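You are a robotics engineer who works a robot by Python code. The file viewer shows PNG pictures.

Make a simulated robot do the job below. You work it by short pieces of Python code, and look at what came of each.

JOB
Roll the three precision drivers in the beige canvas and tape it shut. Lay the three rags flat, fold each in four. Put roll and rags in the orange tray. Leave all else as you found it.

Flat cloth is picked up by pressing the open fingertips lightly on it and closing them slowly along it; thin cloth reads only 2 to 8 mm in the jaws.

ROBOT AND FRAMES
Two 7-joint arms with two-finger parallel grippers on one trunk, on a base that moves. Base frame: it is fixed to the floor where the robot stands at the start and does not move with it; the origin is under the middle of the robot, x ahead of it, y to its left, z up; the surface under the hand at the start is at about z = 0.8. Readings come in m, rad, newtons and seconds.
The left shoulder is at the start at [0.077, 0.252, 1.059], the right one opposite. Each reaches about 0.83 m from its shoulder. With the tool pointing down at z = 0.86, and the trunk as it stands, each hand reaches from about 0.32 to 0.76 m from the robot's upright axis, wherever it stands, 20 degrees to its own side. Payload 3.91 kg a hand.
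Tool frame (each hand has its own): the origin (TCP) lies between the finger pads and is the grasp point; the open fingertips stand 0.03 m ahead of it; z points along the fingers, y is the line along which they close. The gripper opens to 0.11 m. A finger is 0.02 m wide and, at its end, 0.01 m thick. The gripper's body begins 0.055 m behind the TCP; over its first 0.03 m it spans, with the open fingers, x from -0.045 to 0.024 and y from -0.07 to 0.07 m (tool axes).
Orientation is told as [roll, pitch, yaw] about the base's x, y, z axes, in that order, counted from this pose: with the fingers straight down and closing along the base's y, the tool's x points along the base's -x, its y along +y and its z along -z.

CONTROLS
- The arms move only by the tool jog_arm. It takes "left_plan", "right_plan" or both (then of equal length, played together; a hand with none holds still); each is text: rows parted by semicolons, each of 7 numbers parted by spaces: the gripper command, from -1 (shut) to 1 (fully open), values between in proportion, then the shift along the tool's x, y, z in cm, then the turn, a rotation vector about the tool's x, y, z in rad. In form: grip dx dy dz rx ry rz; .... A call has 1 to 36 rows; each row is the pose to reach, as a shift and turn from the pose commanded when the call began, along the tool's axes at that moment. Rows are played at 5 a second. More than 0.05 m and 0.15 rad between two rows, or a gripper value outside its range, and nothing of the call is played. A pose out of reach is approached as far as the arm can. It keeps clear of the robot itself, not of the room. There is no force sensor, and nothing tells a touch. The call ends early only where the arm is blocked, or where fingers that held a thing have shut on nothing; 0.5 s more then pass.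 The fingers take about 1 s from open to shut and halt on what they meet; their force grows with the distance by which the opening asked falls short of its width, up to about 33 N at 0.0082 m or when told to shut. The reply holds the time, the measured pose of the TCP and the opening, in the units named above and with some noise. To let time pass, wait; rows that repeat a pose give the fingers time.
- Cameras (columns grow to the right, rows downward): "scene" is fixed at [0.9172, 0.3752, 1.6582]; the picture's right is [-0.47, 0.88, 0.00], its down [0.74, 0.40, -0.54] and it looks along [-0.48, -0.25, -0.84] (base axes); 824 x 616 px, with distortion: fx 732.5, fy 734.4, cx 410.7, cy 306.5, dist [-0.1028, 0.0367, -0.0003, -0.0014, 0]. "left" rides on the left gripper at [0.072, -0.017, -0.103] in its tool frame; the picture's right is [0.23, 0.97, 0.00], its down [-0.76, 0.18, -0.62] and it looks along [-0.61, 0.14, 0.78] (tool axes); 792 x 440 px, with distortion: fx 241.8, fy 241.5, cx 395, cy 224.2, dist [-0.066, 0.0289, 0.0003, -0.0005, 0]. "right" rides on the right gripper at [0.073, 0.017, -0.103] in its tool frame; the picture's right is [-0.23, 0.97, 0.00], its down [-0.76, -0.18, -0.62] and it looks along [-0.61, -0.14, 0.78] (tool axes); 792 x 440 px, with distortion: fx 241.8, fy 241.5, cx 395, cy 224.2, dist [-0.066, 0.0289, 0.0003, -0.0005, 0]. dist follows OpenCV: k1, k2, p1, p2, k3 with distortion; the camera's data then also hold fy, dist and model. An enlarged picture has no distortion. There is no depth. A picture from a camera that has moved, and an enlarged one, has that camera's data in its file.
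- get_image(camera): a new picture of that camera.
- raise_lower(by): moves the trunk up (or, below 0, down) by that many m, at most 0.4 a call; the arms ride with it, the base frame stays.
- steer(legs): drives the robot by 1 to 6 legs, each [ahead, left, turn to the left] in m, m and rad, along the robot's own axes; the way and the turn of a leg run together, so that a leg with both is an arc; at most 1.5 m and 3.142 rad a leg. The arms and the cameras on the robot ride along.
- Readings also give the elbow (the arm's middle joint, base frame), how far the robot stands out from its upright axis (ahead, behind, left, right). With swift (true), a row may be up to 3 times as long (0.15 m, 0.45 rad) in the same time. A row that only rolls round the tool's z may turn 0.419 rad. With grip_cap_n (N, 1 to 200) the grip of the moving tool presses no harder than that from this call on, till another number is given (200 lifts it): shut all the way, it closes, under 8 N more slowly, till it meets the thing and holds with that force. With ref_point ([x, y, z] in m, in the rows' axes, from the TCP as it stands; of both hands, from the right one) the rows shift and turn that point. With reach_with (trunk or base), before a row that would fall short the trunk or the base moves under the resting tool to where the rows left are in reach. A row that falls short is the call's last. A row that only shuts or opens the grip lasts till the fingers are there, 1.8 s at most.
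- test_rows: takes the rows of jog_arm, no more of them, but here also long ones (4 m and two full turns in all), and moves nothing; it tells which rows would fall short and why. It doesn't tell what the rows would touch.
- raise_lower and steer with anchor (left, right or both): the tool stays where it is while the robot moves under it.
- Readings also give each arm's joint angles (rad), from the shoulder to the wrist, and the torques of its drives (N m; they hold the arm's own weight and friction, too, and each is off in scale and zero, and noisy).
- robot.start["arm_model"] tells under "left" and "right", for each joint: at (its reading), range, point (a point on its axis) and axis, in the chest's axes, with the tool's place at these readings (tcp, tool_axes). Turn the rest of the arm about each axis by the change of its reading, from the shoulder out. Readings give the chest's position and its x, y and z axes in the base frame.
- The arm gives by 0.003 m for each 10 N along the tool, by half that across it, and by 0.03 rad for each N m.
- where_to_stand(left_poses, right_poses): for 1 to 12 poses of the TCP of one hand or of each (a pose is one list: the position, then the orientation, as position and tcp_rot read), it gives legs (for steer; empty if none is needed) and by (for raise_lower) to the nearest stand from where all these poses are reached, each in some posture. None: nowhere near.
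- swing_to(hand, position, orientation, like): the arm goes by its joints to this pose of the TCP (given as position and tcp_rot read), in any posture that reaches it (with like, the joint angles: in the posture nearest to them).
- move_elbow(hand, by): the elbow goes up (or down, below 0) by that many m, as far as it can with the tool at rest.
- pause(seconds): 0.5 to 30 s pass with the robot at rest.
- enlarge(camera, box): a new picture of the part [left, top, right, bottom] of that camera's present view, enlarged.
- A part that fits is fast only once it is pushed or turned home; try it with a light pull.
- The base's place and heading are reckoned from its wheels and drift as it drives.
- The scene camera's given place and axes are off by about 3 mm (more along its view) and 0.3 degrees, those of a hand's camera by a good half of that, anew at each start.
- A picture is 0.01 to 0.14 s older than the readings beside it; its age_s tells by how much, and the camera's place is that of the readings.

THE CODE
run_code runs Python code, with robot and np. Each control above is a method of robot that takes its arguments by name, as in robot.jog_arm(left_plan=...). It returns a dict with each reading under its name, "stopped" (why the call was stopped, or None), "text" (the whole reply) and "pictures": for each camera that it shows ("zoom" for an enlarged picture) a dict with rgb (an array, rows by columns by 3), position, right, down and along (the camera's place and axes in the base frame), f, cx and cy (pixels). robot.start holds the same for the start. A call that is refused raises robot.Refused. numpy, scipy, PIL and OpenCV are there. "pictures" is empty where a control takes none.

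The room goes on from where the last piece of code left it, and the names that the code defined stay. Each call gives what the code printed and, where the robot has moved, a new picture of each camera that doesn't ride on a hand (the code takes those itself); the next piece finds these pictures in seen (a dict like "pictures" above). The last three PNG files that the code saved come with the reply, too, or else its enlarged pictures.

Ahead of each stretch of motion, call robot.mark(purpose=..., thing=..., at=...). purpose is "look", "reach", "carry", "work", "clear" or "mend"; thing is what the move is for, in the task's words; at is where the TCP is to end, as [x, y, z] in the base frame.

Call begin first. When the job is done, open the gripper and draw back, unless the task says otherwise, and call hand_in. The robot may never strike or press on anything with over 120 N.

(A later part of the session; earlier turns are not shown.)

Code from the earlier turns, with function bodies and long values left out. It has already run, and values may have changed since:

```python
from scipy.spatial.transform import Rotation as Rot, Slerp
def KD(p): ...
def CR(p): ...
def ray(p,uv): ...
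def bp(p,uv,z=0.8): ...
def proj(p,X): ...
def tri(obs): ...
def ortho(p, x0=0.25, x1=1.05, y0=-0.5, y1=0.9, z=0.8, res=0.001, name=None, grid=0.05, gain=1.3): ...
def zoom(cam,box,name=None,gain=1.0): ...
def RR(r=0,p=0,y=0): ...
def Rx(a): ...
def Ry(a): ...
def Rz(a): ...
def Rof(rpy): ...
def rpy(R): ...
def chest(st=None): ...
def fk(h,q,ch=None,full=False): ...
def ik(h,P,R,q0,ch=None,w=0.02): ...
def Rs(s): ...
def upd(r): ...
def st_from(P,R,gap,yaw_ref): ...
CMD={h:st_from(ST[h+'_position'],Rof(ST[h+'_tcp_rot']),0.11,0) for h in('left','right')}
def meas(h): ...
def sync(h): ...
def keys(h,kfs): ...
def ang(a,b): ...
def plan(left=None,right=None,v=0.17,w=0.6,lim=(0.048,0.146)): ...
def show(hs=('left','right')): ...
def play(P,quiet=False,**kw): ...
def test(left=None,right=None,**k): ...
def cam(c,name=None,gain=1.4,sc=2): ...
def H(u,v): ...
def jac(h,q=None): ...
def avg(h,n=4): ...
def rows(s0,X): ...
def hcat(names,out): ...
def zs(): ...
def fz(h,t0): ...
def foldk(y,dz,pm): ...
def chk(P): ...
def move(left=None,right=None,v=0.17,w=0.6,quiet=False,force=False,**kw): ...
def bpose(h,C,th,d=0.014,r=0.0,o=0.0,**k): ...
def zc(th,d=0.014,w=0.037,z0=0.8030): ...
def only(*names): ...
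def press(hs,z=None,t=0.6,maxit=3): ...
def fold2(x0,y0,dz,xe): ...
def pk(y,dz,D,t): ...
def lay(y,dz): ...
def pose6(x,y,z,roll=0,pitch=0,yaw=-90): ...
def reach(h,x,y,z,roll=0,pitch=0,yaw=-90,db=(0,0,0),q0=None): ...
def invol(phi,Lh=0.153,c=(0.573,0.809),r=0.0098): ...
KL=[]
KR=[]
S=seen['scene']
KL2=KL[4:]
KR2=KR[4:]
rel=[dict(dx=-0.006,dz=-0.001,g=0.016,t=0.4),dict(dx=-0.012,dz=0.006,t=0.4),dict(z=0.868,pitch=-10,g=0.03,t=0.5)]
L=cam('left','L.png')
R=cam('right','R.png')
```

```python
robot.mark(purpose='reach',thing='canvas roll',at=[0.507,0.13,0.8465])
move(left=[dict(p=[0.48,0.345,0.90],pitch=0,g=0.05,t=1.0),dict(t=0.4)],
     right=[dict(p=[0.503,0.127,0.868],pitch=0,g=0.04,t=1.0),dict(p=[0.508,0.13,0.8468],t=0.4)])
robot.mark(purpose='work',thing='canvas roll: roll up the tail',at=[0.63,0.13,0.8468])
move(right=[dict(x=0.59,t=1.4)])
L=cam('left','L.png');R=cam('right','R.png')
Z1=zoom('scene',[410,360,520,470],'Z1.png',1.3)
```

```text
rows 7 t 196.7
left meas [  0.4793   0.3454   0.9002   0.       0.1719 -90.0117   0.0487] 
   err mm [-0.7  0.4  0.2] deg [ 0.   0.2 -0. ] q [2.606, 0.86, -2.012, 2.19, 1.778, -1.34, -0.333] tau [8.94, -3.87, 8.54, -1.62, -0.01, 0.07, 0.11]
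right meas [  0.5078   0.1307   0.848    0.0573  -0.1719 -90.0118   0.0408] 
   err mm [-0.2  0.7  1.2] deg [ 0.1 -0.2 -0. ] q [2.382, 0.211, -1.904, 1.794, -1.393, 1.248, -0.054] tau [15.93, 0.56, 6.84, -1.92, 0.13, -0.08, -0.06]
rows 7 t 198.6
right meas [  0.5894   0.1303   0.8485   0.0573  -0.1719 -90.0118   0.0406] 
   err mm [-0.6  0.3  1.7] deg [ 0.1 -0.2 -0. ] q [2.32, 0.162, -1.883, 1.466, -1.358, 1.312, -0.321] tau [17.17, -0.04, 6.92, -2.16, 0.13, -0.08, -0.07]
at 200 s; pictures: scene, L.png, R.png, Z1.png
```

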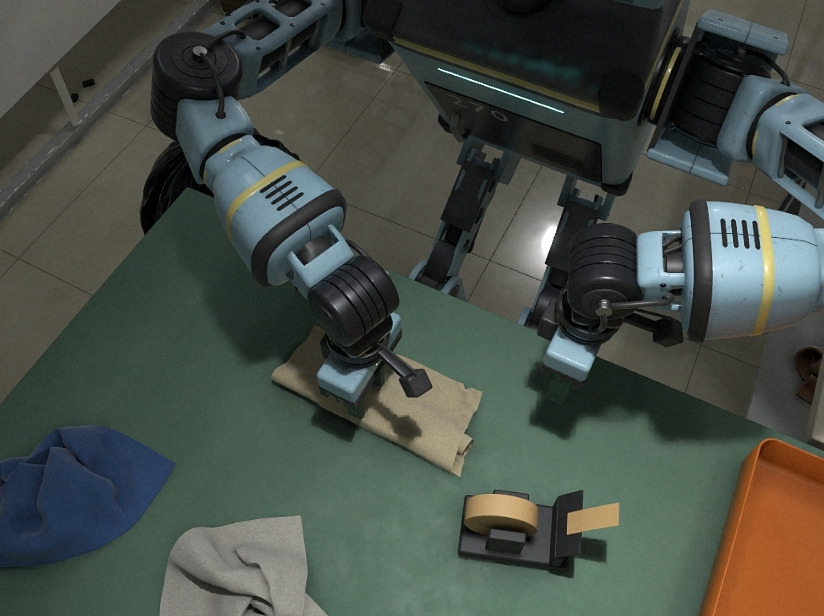

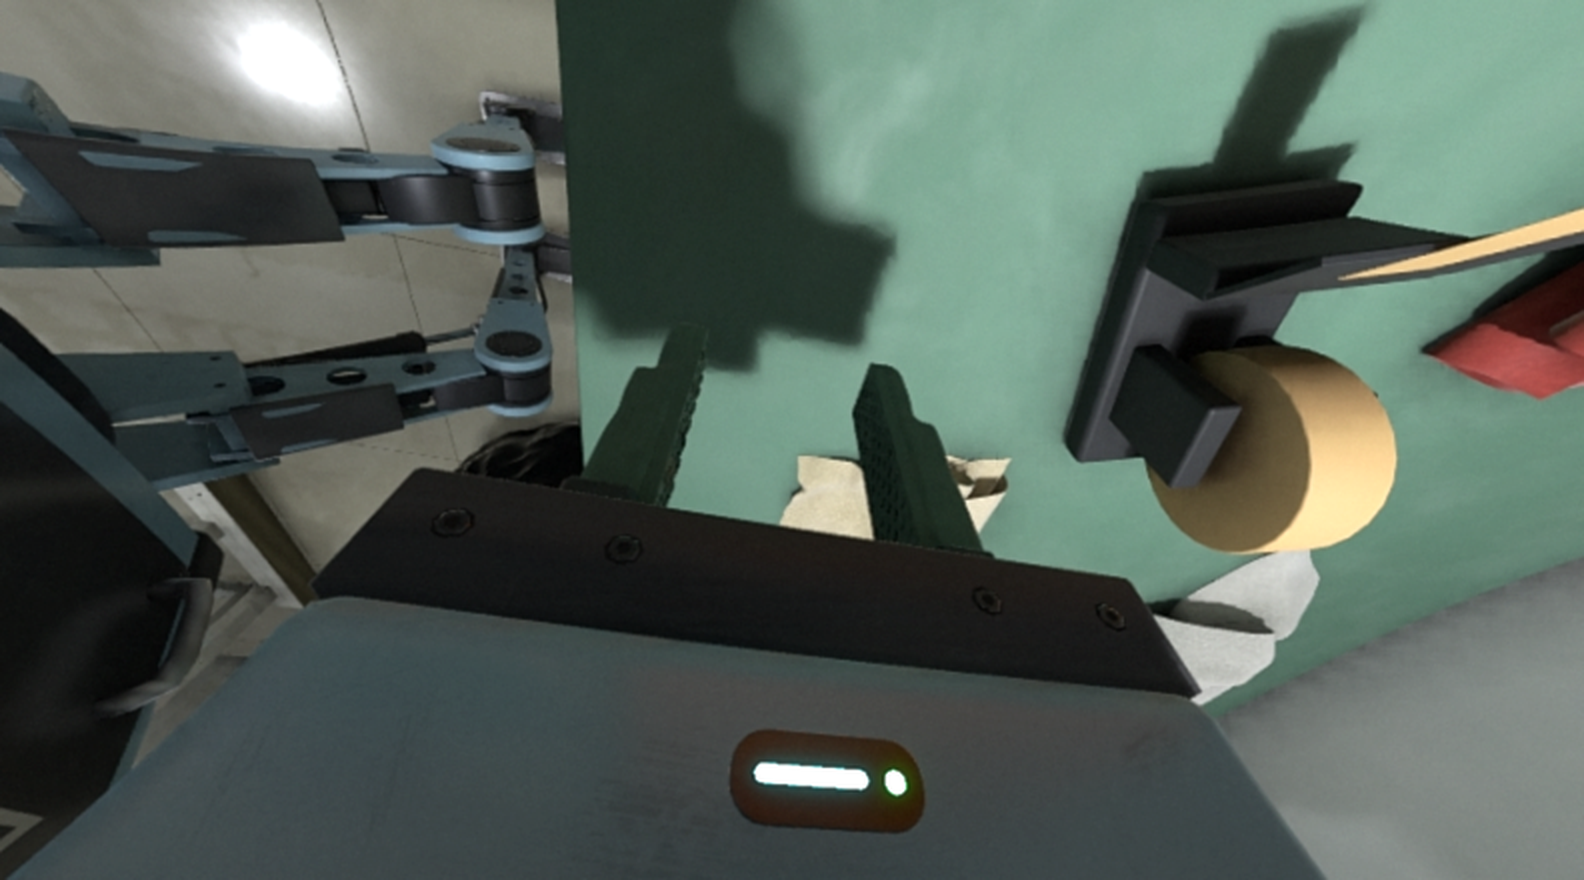

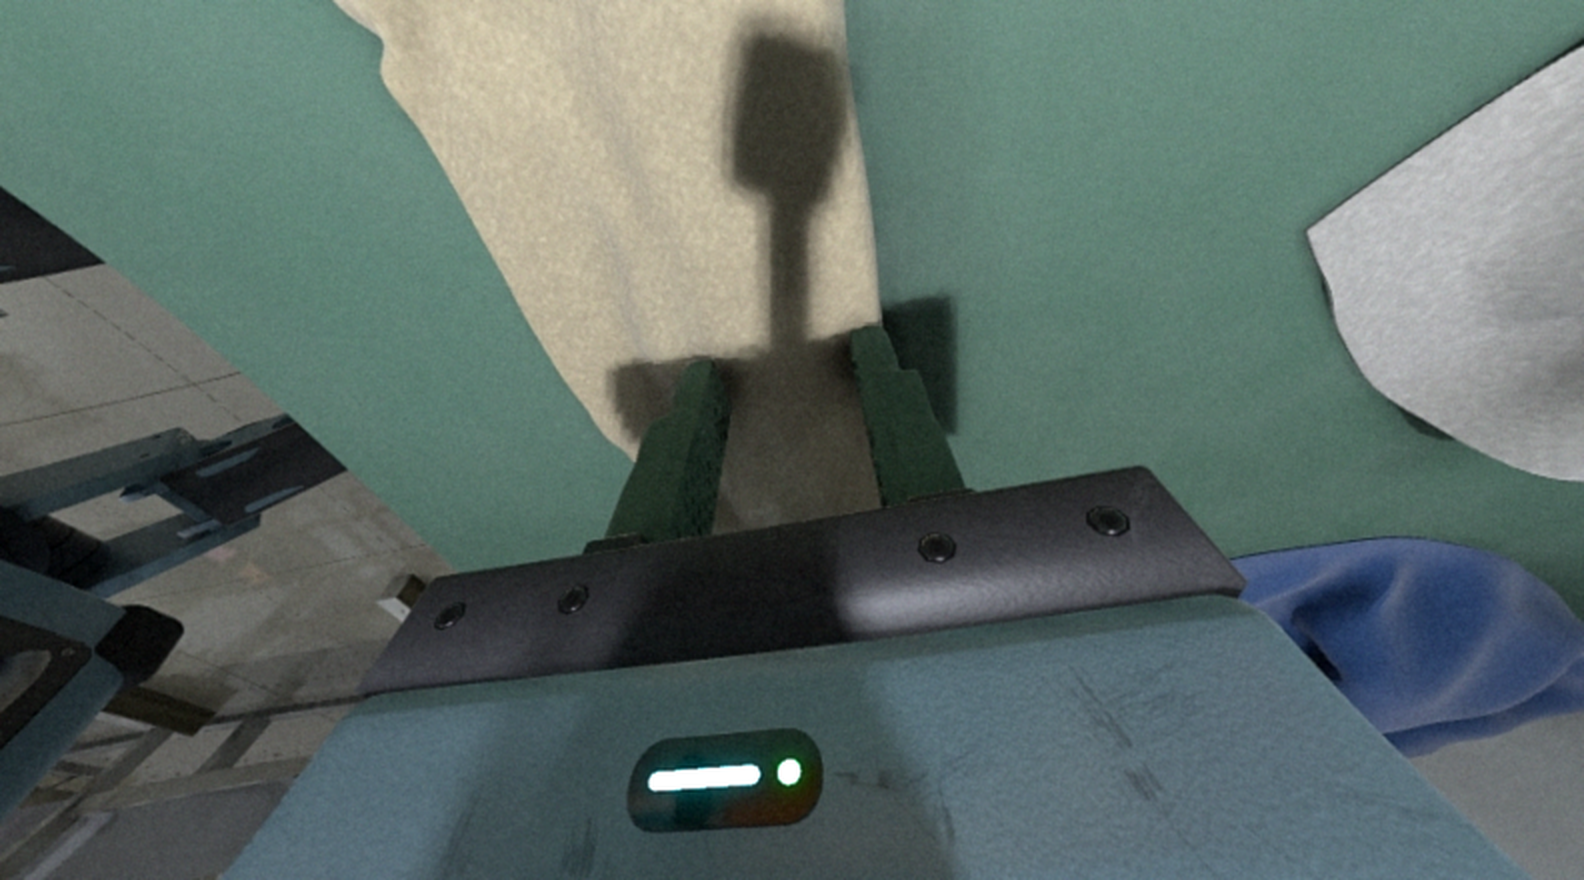

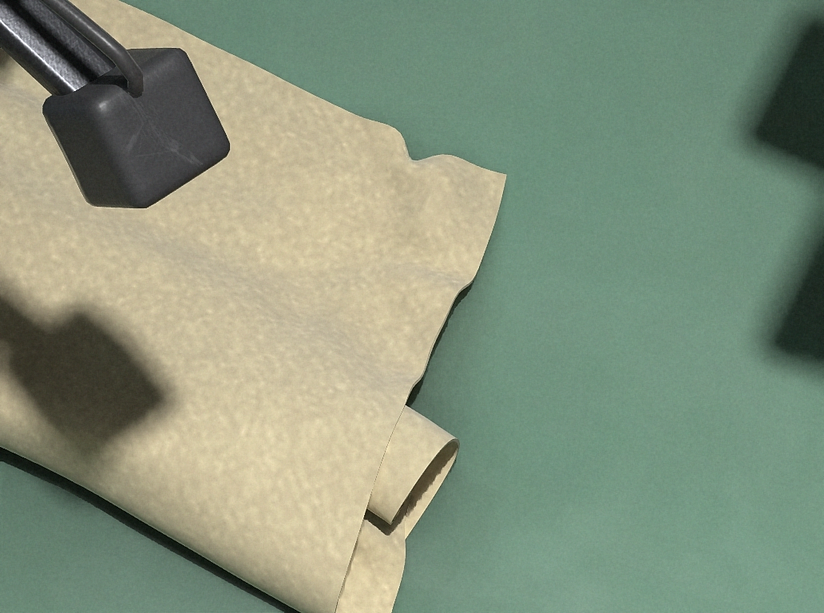

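```python
robot.mark(purpose='work',thing='canvas roll: roll up the tail',at=[0.672,0.13,0.8468])
move(right=[dict(x=0.672,t=1.4)])
L=cam('left','L.png');R=cam('right','R.png')
S=robot.get_image(camera='scene')['pictures']['scene']
ortho(S,0.50,0.74,-0.03,0.33,0.808,0.0004,'O.png',0.02,1.3)
Z1=zoom('scene',[380,400,490,510],'Z1.png',1.3)
only('R.png','O.png','Z1.png')
```

```text
rows 7 t 201.9
right meas [  0.671    0.1301   0.8487   0.1146   0.1146 -90.0114   0.0398] 
   err mm [-1.   0.1  1.9] deg [ 0.1  0.1 -0. ] q [2.243, 0.028, -1.852, 1.005, -1.326, 1.395, -0.628] tau [18.52, 0.17, 5.49, -2.22, -0.06, 0.0, -0.11]
at 202 s; pictures: scene, v_R.png, v_O.png, v_Z1.png
```

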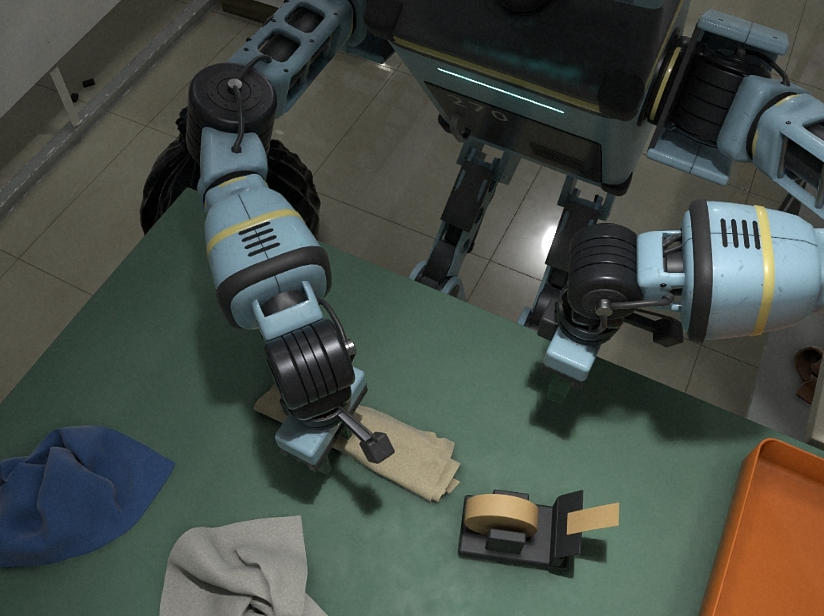

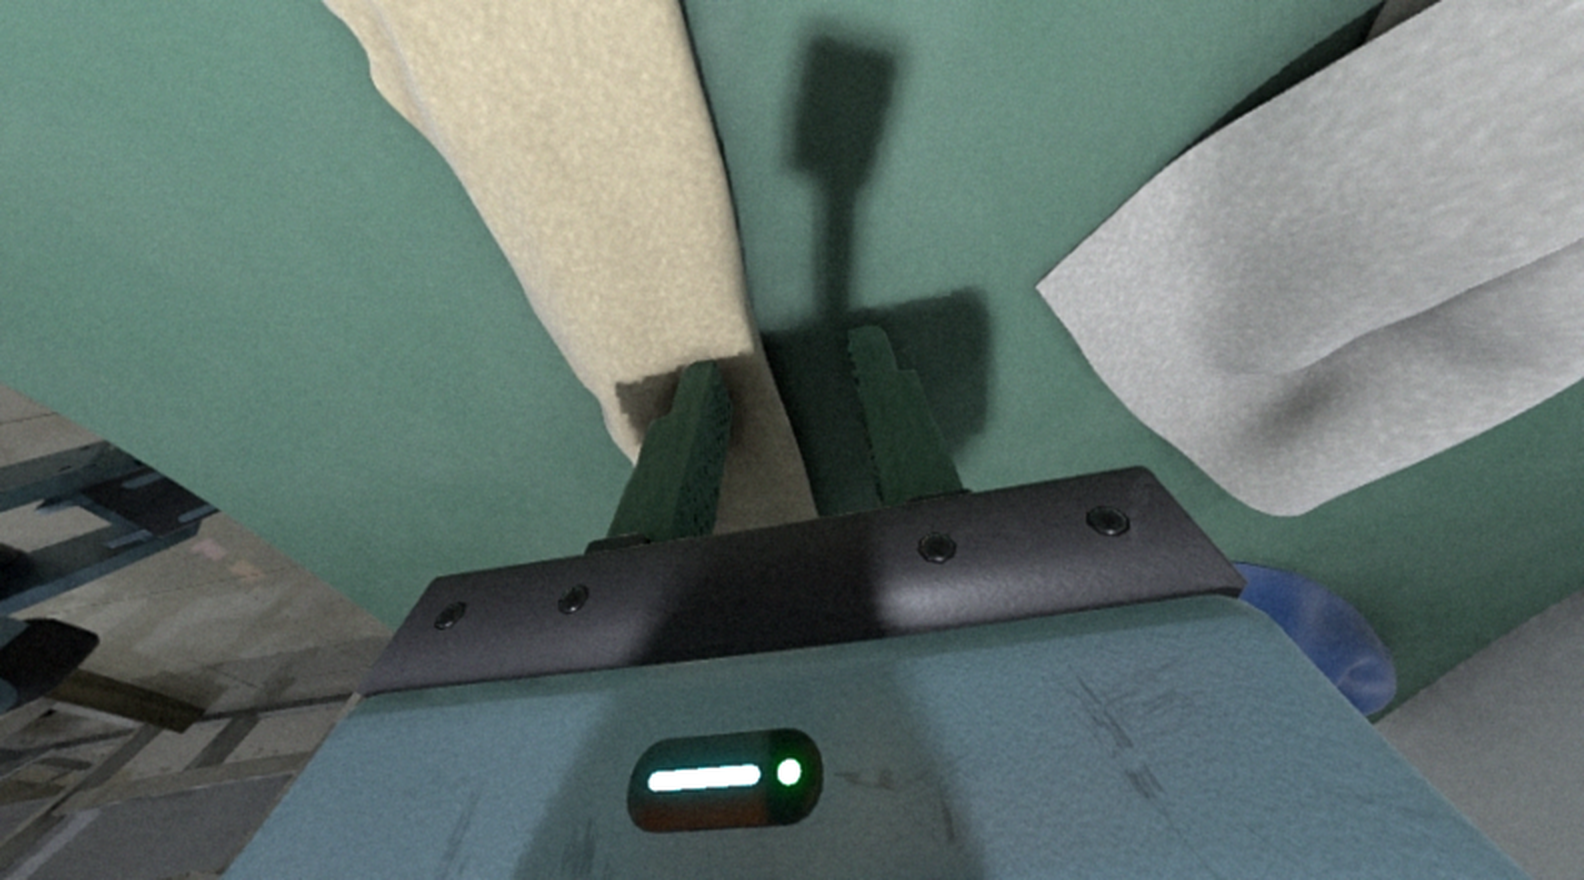

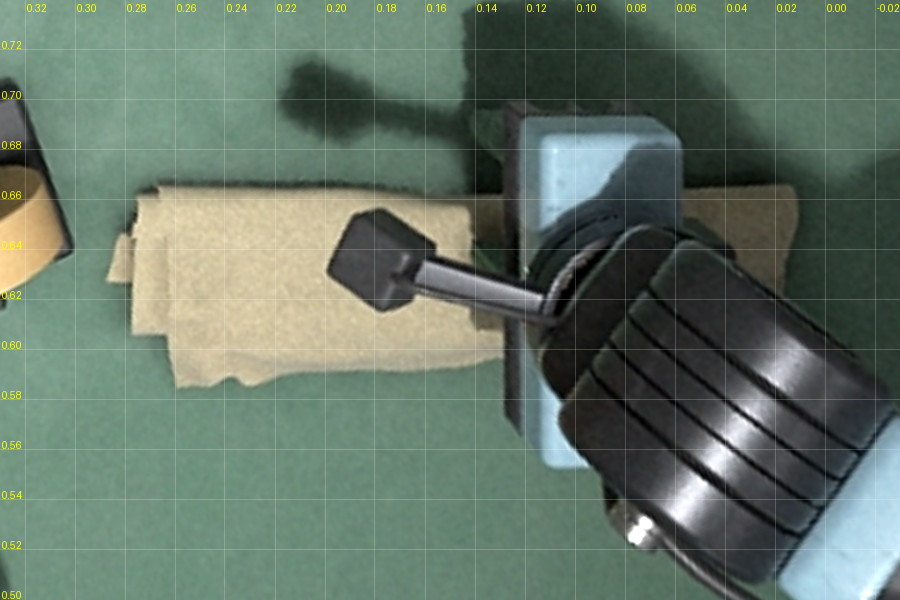

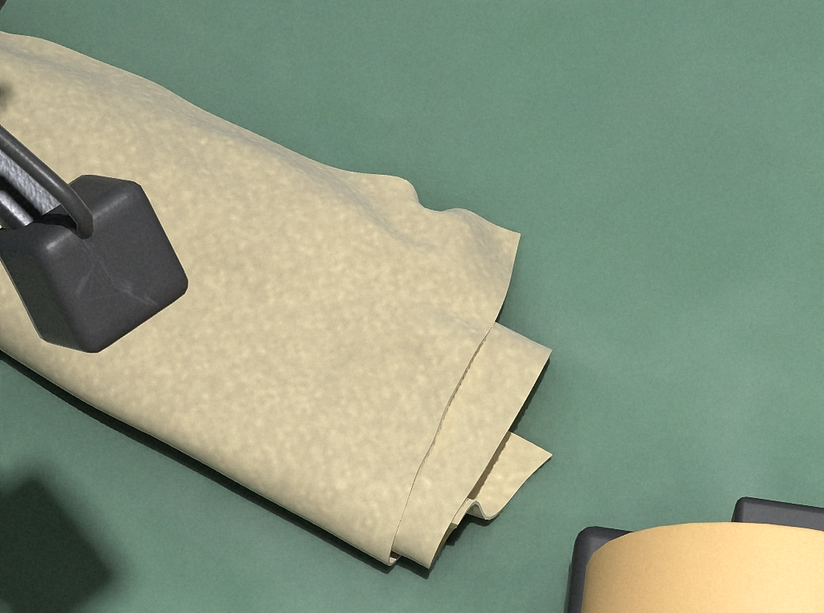

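```python
robot.mark(purpose='work',thing='canvas roll: bring the seam on top',at=[0.698,0.13,0.847])
move(right=[dict(z=0.860,dx=-0.008,g=0.03,t=0.4),dict(x=0.618,z=0.861,g=0.0,t=0.8),dict(x=0.615,z=0.8472,t=0.4),dict(x=0.697,t=1.5)],grip_cap_n=200)
R=cam('right','R.png')
S=robot.get_image(camera='scene')['pictures']['scene']
ortho(S,0.56,0.78,-0.03,0.33,0.815,0.0004,'O.png',0.02,1.3)
Z1=zoom('scene',[360,430,470,540],'Z1.png',1.3)
only('R.png','O.png','Z1.png')
```

```text
rows 16 t 205.4
right meas [  0.6964   0.13     0.8489  -0.0005   0.2865 -89.8971   0.    ] 
   err mm [-0.6 -0.   1.7] deg [-0.   0.3  0.1] q [2.211, -0.052, -1.854, 0.794, -1.309, 1.426, -0.756] tau [19.45, 0.06, 5.07, -2.36, 0.14, 0.0, -0.12]
at 205 s; pictures: scene, v_R.png, v_O.png, v_Z1.png
```

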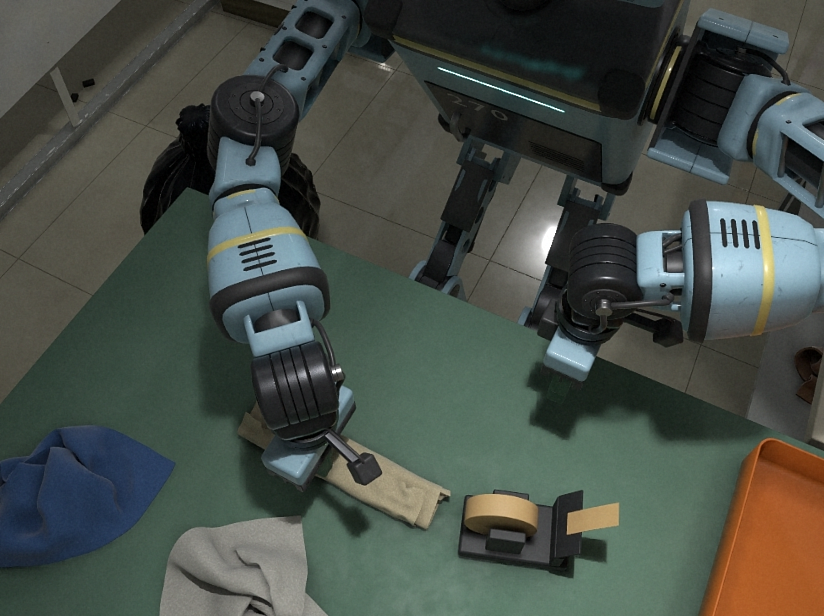

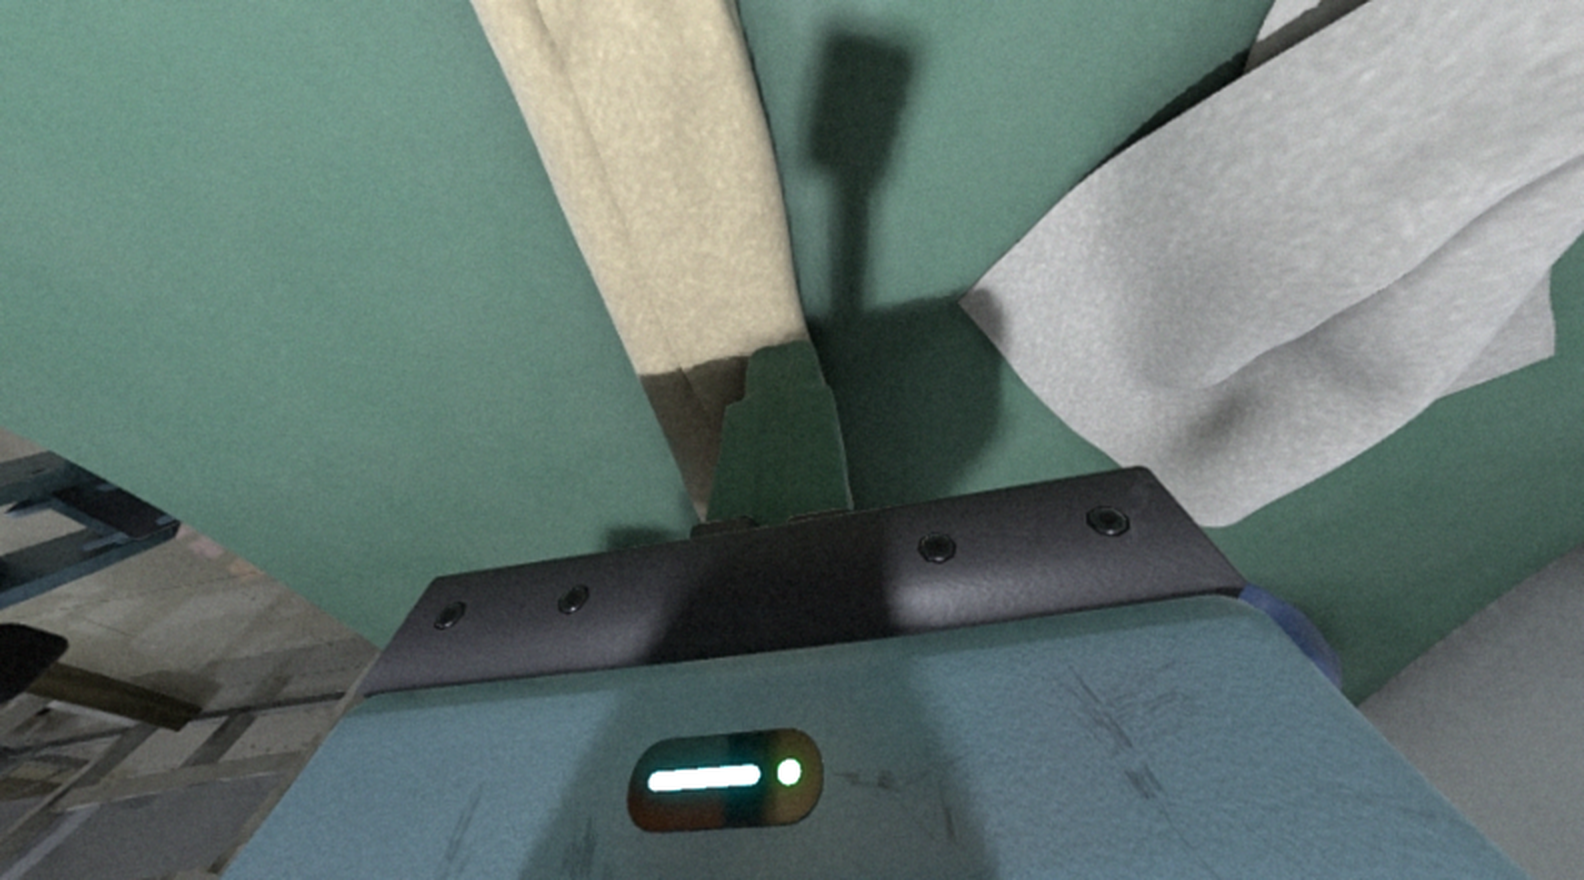

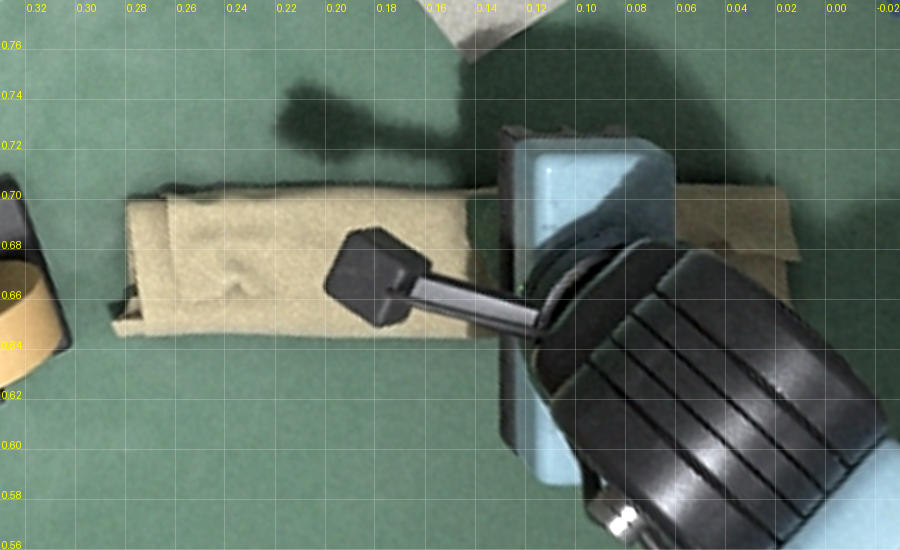

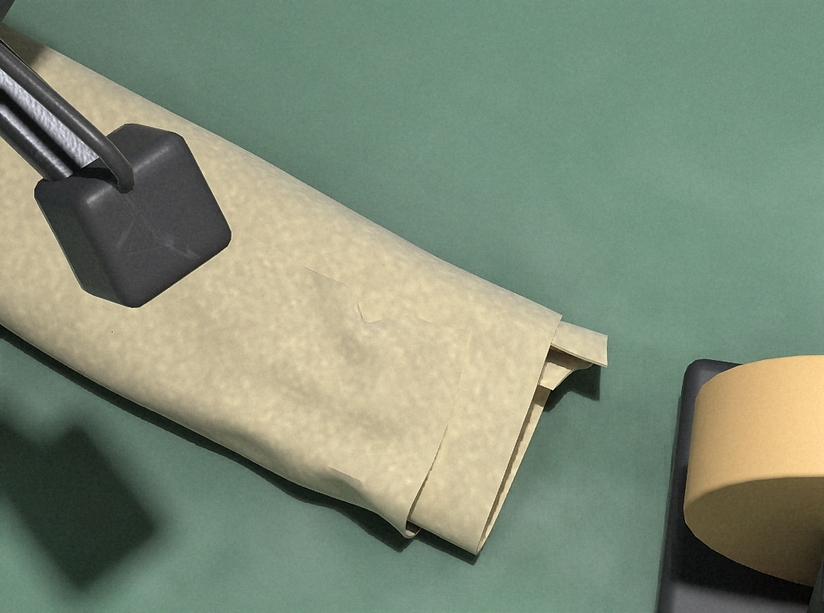

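```python
Zs=zoom('scene',[530,470,650,580],'Zs.png',1.3)
Zl=zoom('left',[560,60,792,190],'Zl.png',1.2)
print(Zl['position'],Zs['position'])
```

```text
[0.4631 0.4178 1.0038] [0.9172 0.3752 1.6582]
at 205 s; pictures: Zs.png, Zl.png
```

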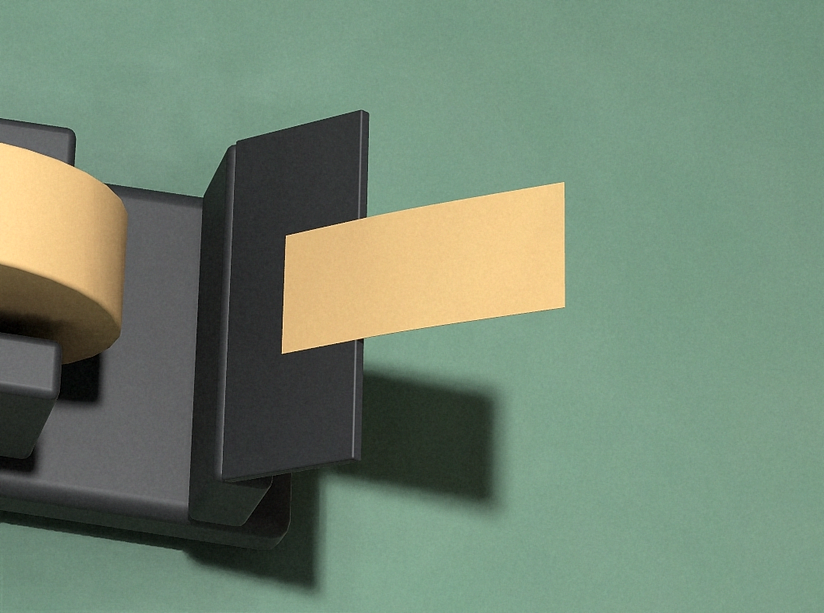

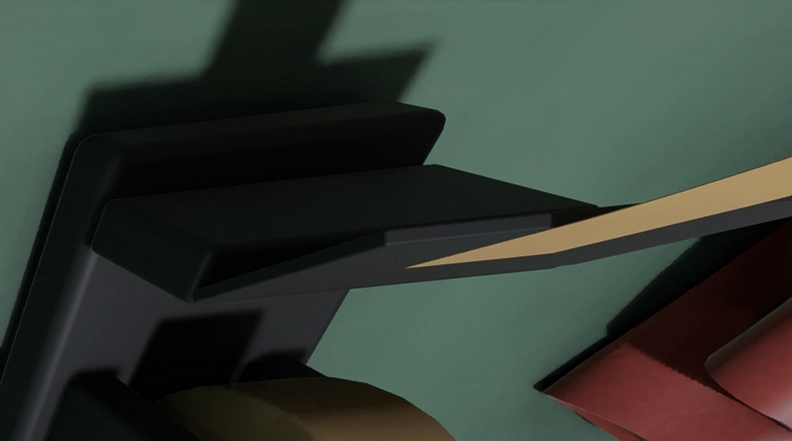

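```python
print(tri([(Zs,(286,235)),(Zl,(406,267))]),tri([(Zs,(282,353)),(Zl,(550,253))]))
print('plate top near',tri([(Zs,(361,110)),(Zl,(387,244))]),'plate bottom near',tri([(Zs,(237,143)),(Zl,(192,300))]))
print('plate bottom far',tri([(Zs,(222,480)),(Zl,(556,267))]))
for z in(0.91,0.918,0.925): print(z,bp(Zs,(565,182),z),bp(Zs,(565,307),z))
```

```text
(array([0.6252, 0.4121, 0.8686]), [0.0028, 0.0028]) (array([0.6478, 0.4199, 0.8679]), [0.0031, 0.0031])
plate top near (array([0.6001, 0.4153, 0.8847]), [0.0028, 0.0028]) plate bottom near (array([0.6067, 0.3966, 0.8553]), [0.0027, 0.0027])
plate bottom far (array([0.672 , 0.4187, 0.853 ]), [0.0038, 0.0038])
0.91 [0.6054 0.4569 0.91  ] [0.6285 0.465  0.91  ]
0.918 [0.6087 0.456  0.918 ] [0.6316 0.464  0.918 ]
0.925 [0.6116 0.4553 0.925 ] [0.6343 0.4632 0.925 ]
at 205 s; pictures: none, as the robot has not moved
```

```python
az=np.array([-0.325,0.946,0]);el=np.radians(53)
d=az*np.cos(el)+np.array([0,0,np.sin(el)]);d/=np.linalg.norm(d)
n=-az*np.sin(el)+np.array([0,0,np.cos(el)]);n/=np.linalg.norm(n)
Rt=np.c_[np.cross(n,-d),n,-d]
E=np.array([0.621,0.454,0.921])
s=st_from(E+0.058*d,Rt,0.04,-160);print(np.round(s,3))
def kf(s,**k): return dict(p=s[:3],roll=s[3],pitch=s[4],yaw=s[5],g=s[6],**k)
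K=[dict(p=[0.53,0.445,0.965],roll=-18,pitch=-8,yaw=-125),kf(s)]
test(left=K)
robot.mark(purpose='reach',thing='tape strip',at=[float(v) for v in E+0.015*d])
move(left=K)
L=cam('left','L.png');Zs=zoom('scene',[530,440,680,580],'Zs.png',1.3)
```

```text
[   0.61     0.487    0.967  -34.692  -13.758 -156.724    0.04 ]
12 rows: every row is in reach
rows 12 t 208.3
left meas [   0.61      0.4873    0.9673  -34.8534  -13.8712 -156.9148    0.0398] 
   err mm [ 0.3  0.3 -0. ] deg [-0.2 -0.1 -0.2] q [2.384, 1.208, -1.717, 1.606, 2.161, -1.229, -2.489] tau [9.21, -3.65, 10.93, -0.77, 0.38, 0.59, 0.03]
at 208 s; pictures: scene, L.png, Zs.png
```

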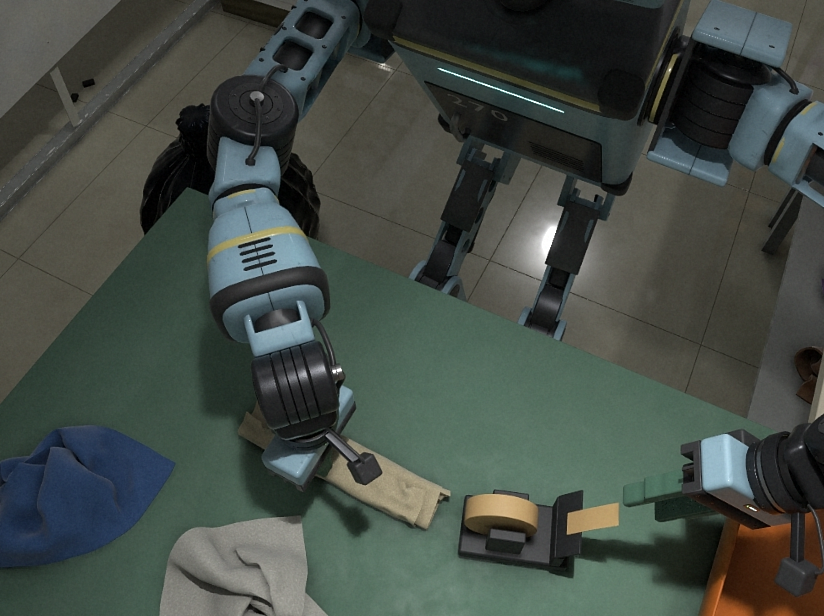

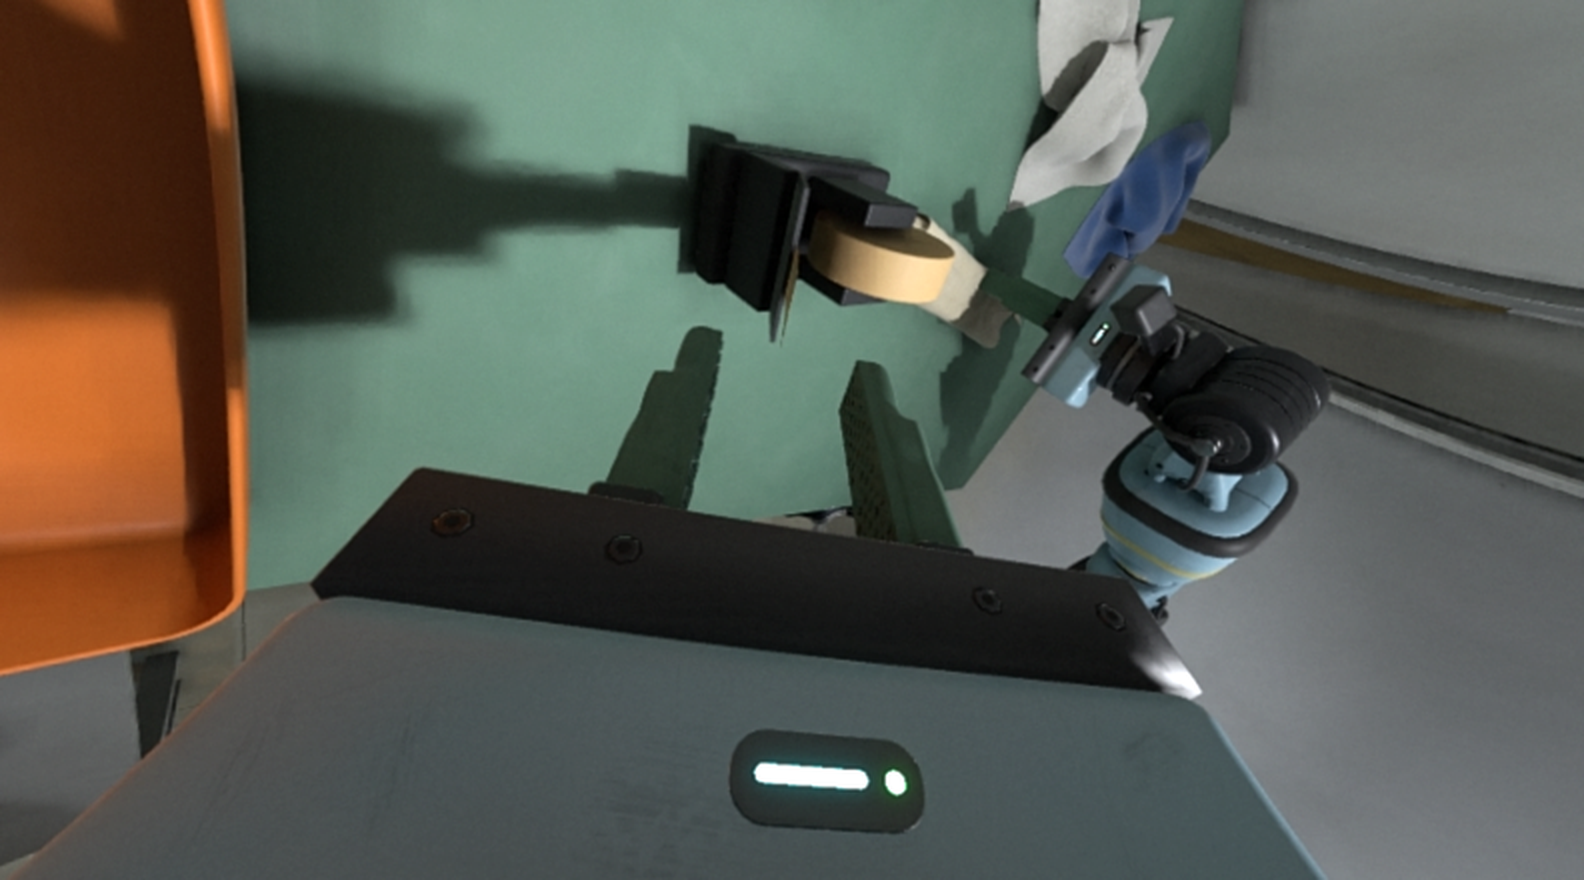

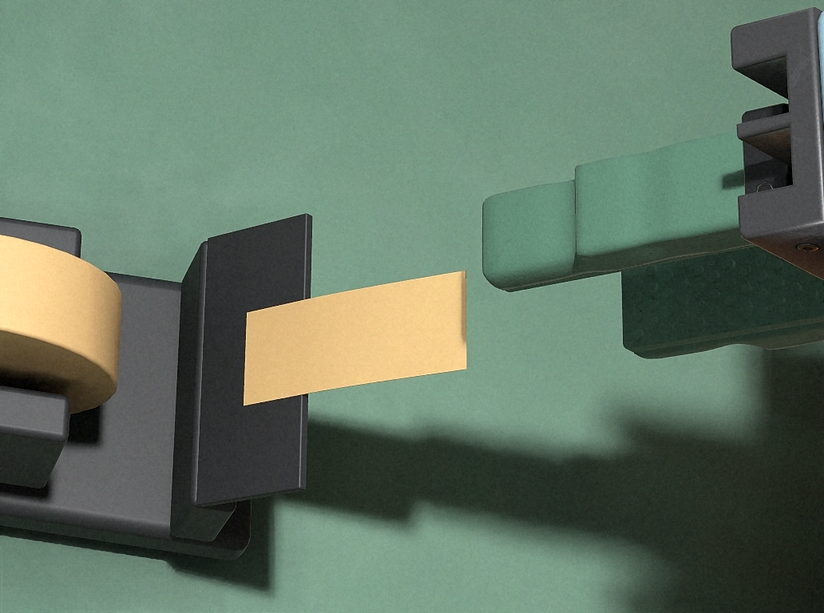

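```python
Zl=zoom('left',[335,75,455,195],'Zl.png',2.0)
print(Zl['rgb'].shape)
Pl=meas('left');Rl=Rs(Pl)
for nm,pt in(('tipU+',[0.01,0.02,0.03]),('tipU-',[-0.01,0.02,0.03]),('tipL+',[0.01,-0.02,0.03]),('tipL-',[-0.01,-0.02,0.03])):
    X=Pl[:3]+Rl@np.array(pt);print(nm,proj(Zs,X),proj(Zl,X))
```

```text
(441, 792, 3)
tipU+ [483.9136 306.0784] [519.3165 380.6383]
tipU- [484.2899 222.4028] [485.3678 474.9075]
tipL+ [595.0085 359.0627] [288.9879 330.7114]
tipL- [593.7557 276.607 ] [271.8647 432.3686]
at 208 s; pictures: Zl.png
```

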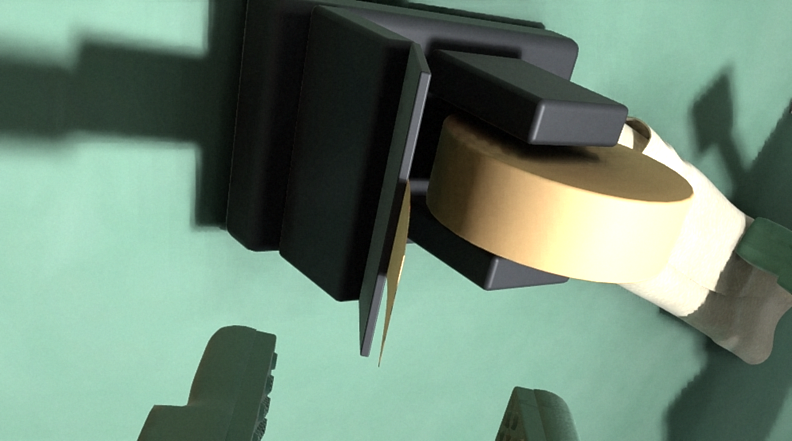

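```python
off=np.array([26,-12])
for a,b in(((466,271),(379,367)),((467,368),(405,260)),((246,312),(403,262)),((244,405),(410,183))):
    X,e=tri([(Zs,np.array(a)-off),(Zl,b)]);print(np.round(X,4),e,'tool',np.round(Rl.T@(X-Pl[:3]),4))
```

```text
[0.6144 0.4513 0.9184] [0.0005, 0.0005] tool [-0.0075 -0.0012  0.0604]
[0.6366 0.4593 0.9188] [0.0007, 0.0007] tool [ 0.0161 -0.0014  0.0599]
[0.6296 0.4095 0.8691] [0.0021, 0.0021] tool [-0.0068  0.0043  0.1265]
[0.6493 0.4176 0.8655] [0.0036, 0.0036] tool [0.0145 0.0011 0.1287]
at 208 s; pictures: none, as the robot has not moved
```

```python
Rl=Rs(CMD['left']);P1=CMD['left'][:3]+Rl@np.array([0.004,-0.001,0.043])
robot.mark(purpose='reach',thing='tape strip',at=[float(v) for v in P1])
move(left=[dict(p=P1,g=0.018,t=0.9),dict(g=0,t=0.2),dict(t=0.2)],grip_cap_n=20)
Zl=zoom('left',[335,95,455,215],'Zl.png',2.0);Zs=zoom('scene',[530,440,680,580],'Zs.png',1.3)
```

```text
rows 7 t 210.9
left meas [   0.6213    0.4643    0.9318  -34.8259  -13.9486 -156.7793    0.0014] 
   err mm [-0.3 -0.3 -0.6] deg [-0.1 -0.2 -0.1] q [2.304, 1.162, -1.723, 1.618, 2.131, -1.131, -2.478] tau [10.13, -1.9, 10.65, -0.73, 0.42, 0.41, 0.03]
at 211 s; pictures: scene, Zl.png, Zs.png
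```

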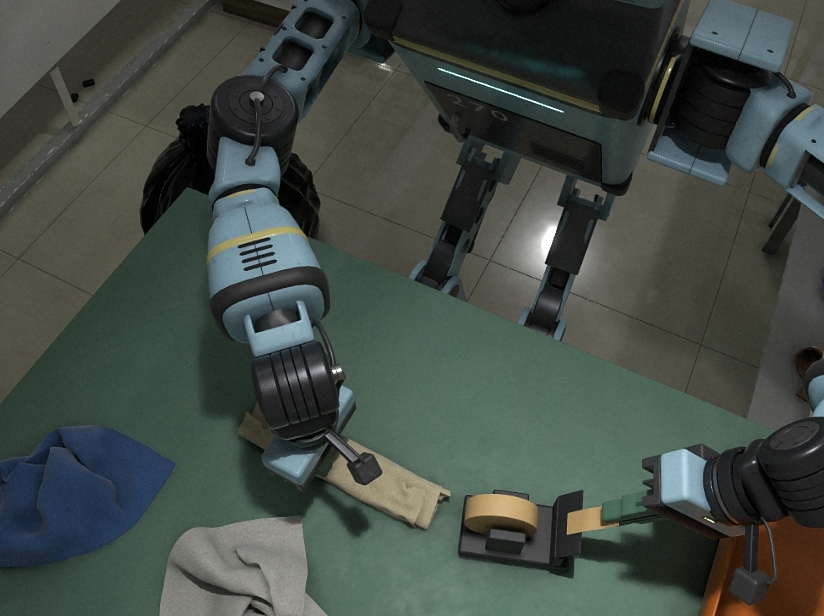

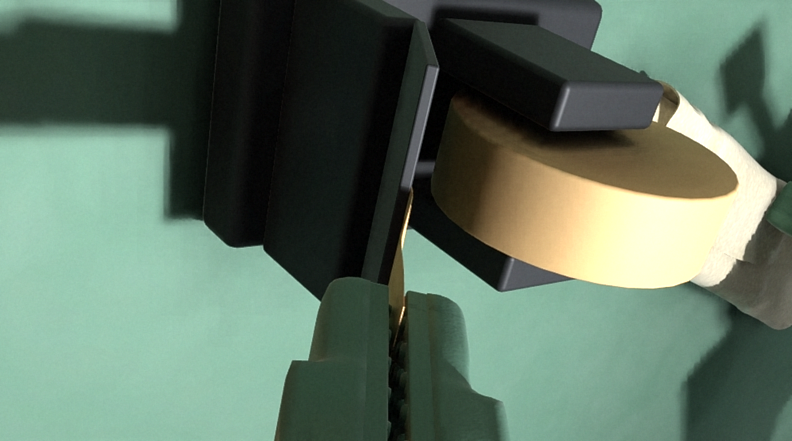

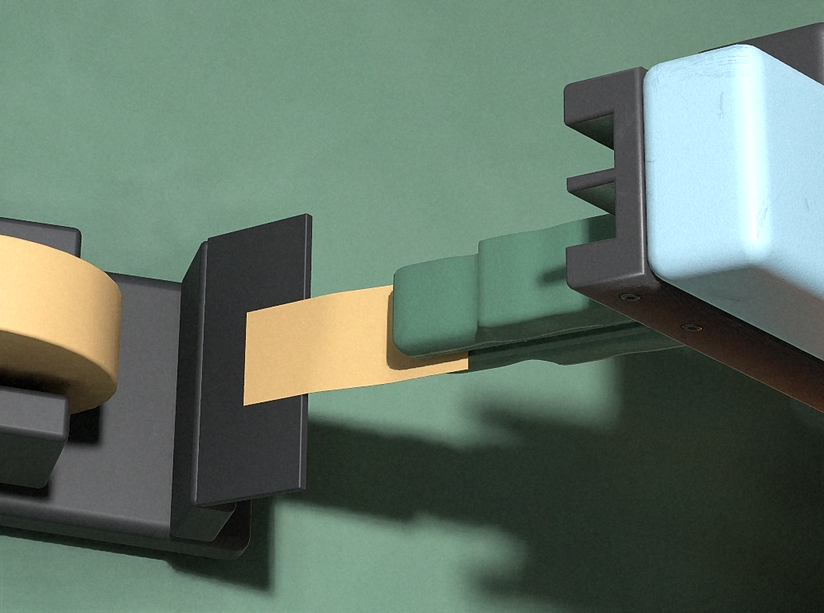

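```python
Rl=Rs(CMD['left']);d=-Rl[:,2];n=Rl[:,1];w_=Rl[:,0]
T=CMD['left'][:3]-0.067*d
def peel(a,b,rot,t):
    Rn=Rot.from_rotvec(np.cross(d,n)*np.radians(rot)).as_matrix()@Rl
    s=st_from(T+a*d+b*n-0.03*Rn[:,2],Rn,0,CMD['left'][5]);return kf(s,t=t)
K=[peel(0.030,0.020,20,0.6),peel(0.0185,0.032,34,0.6),peel(0.0075,0.053,38,0.9)]
print(K[-1])
robot.mark(purpose='work',thing='tape strip: peel off the dispenser',at=[float(v) for v in K[-1]['p']])
move(left=K)
L=cam('left','L.png');Zs=zoom('scene',[440,440,640,590],'Zs.png',1.3)
```

```text
{'p': array([0.6471, 0.3902, 0.9467]), 'roll': np.float64(0.9457388789049866), 'pitch': np.float64(0.32494154445275825), 'yaw': np.float64(-161.03706706413564), 'g': np.float64(0.0), 't': 0.9}
rows 11 t 213.6
left meas [   0.647     0.3904    0.9467    1.0306    0.1764 -160.8261    0.0014] 
   err mm [-0.1  0.2 -0. ] deg [ 0.1 -0.1  0.2] q [2.501, 0.672, -1.908, 1.461, 1.854, -1.515, -2.077] tau [12.66, -2.94, 9.66, -2.13, 0.05, 0.06, 0.0]
at 214 s; pictures: scene, L.png, Zs.png
```

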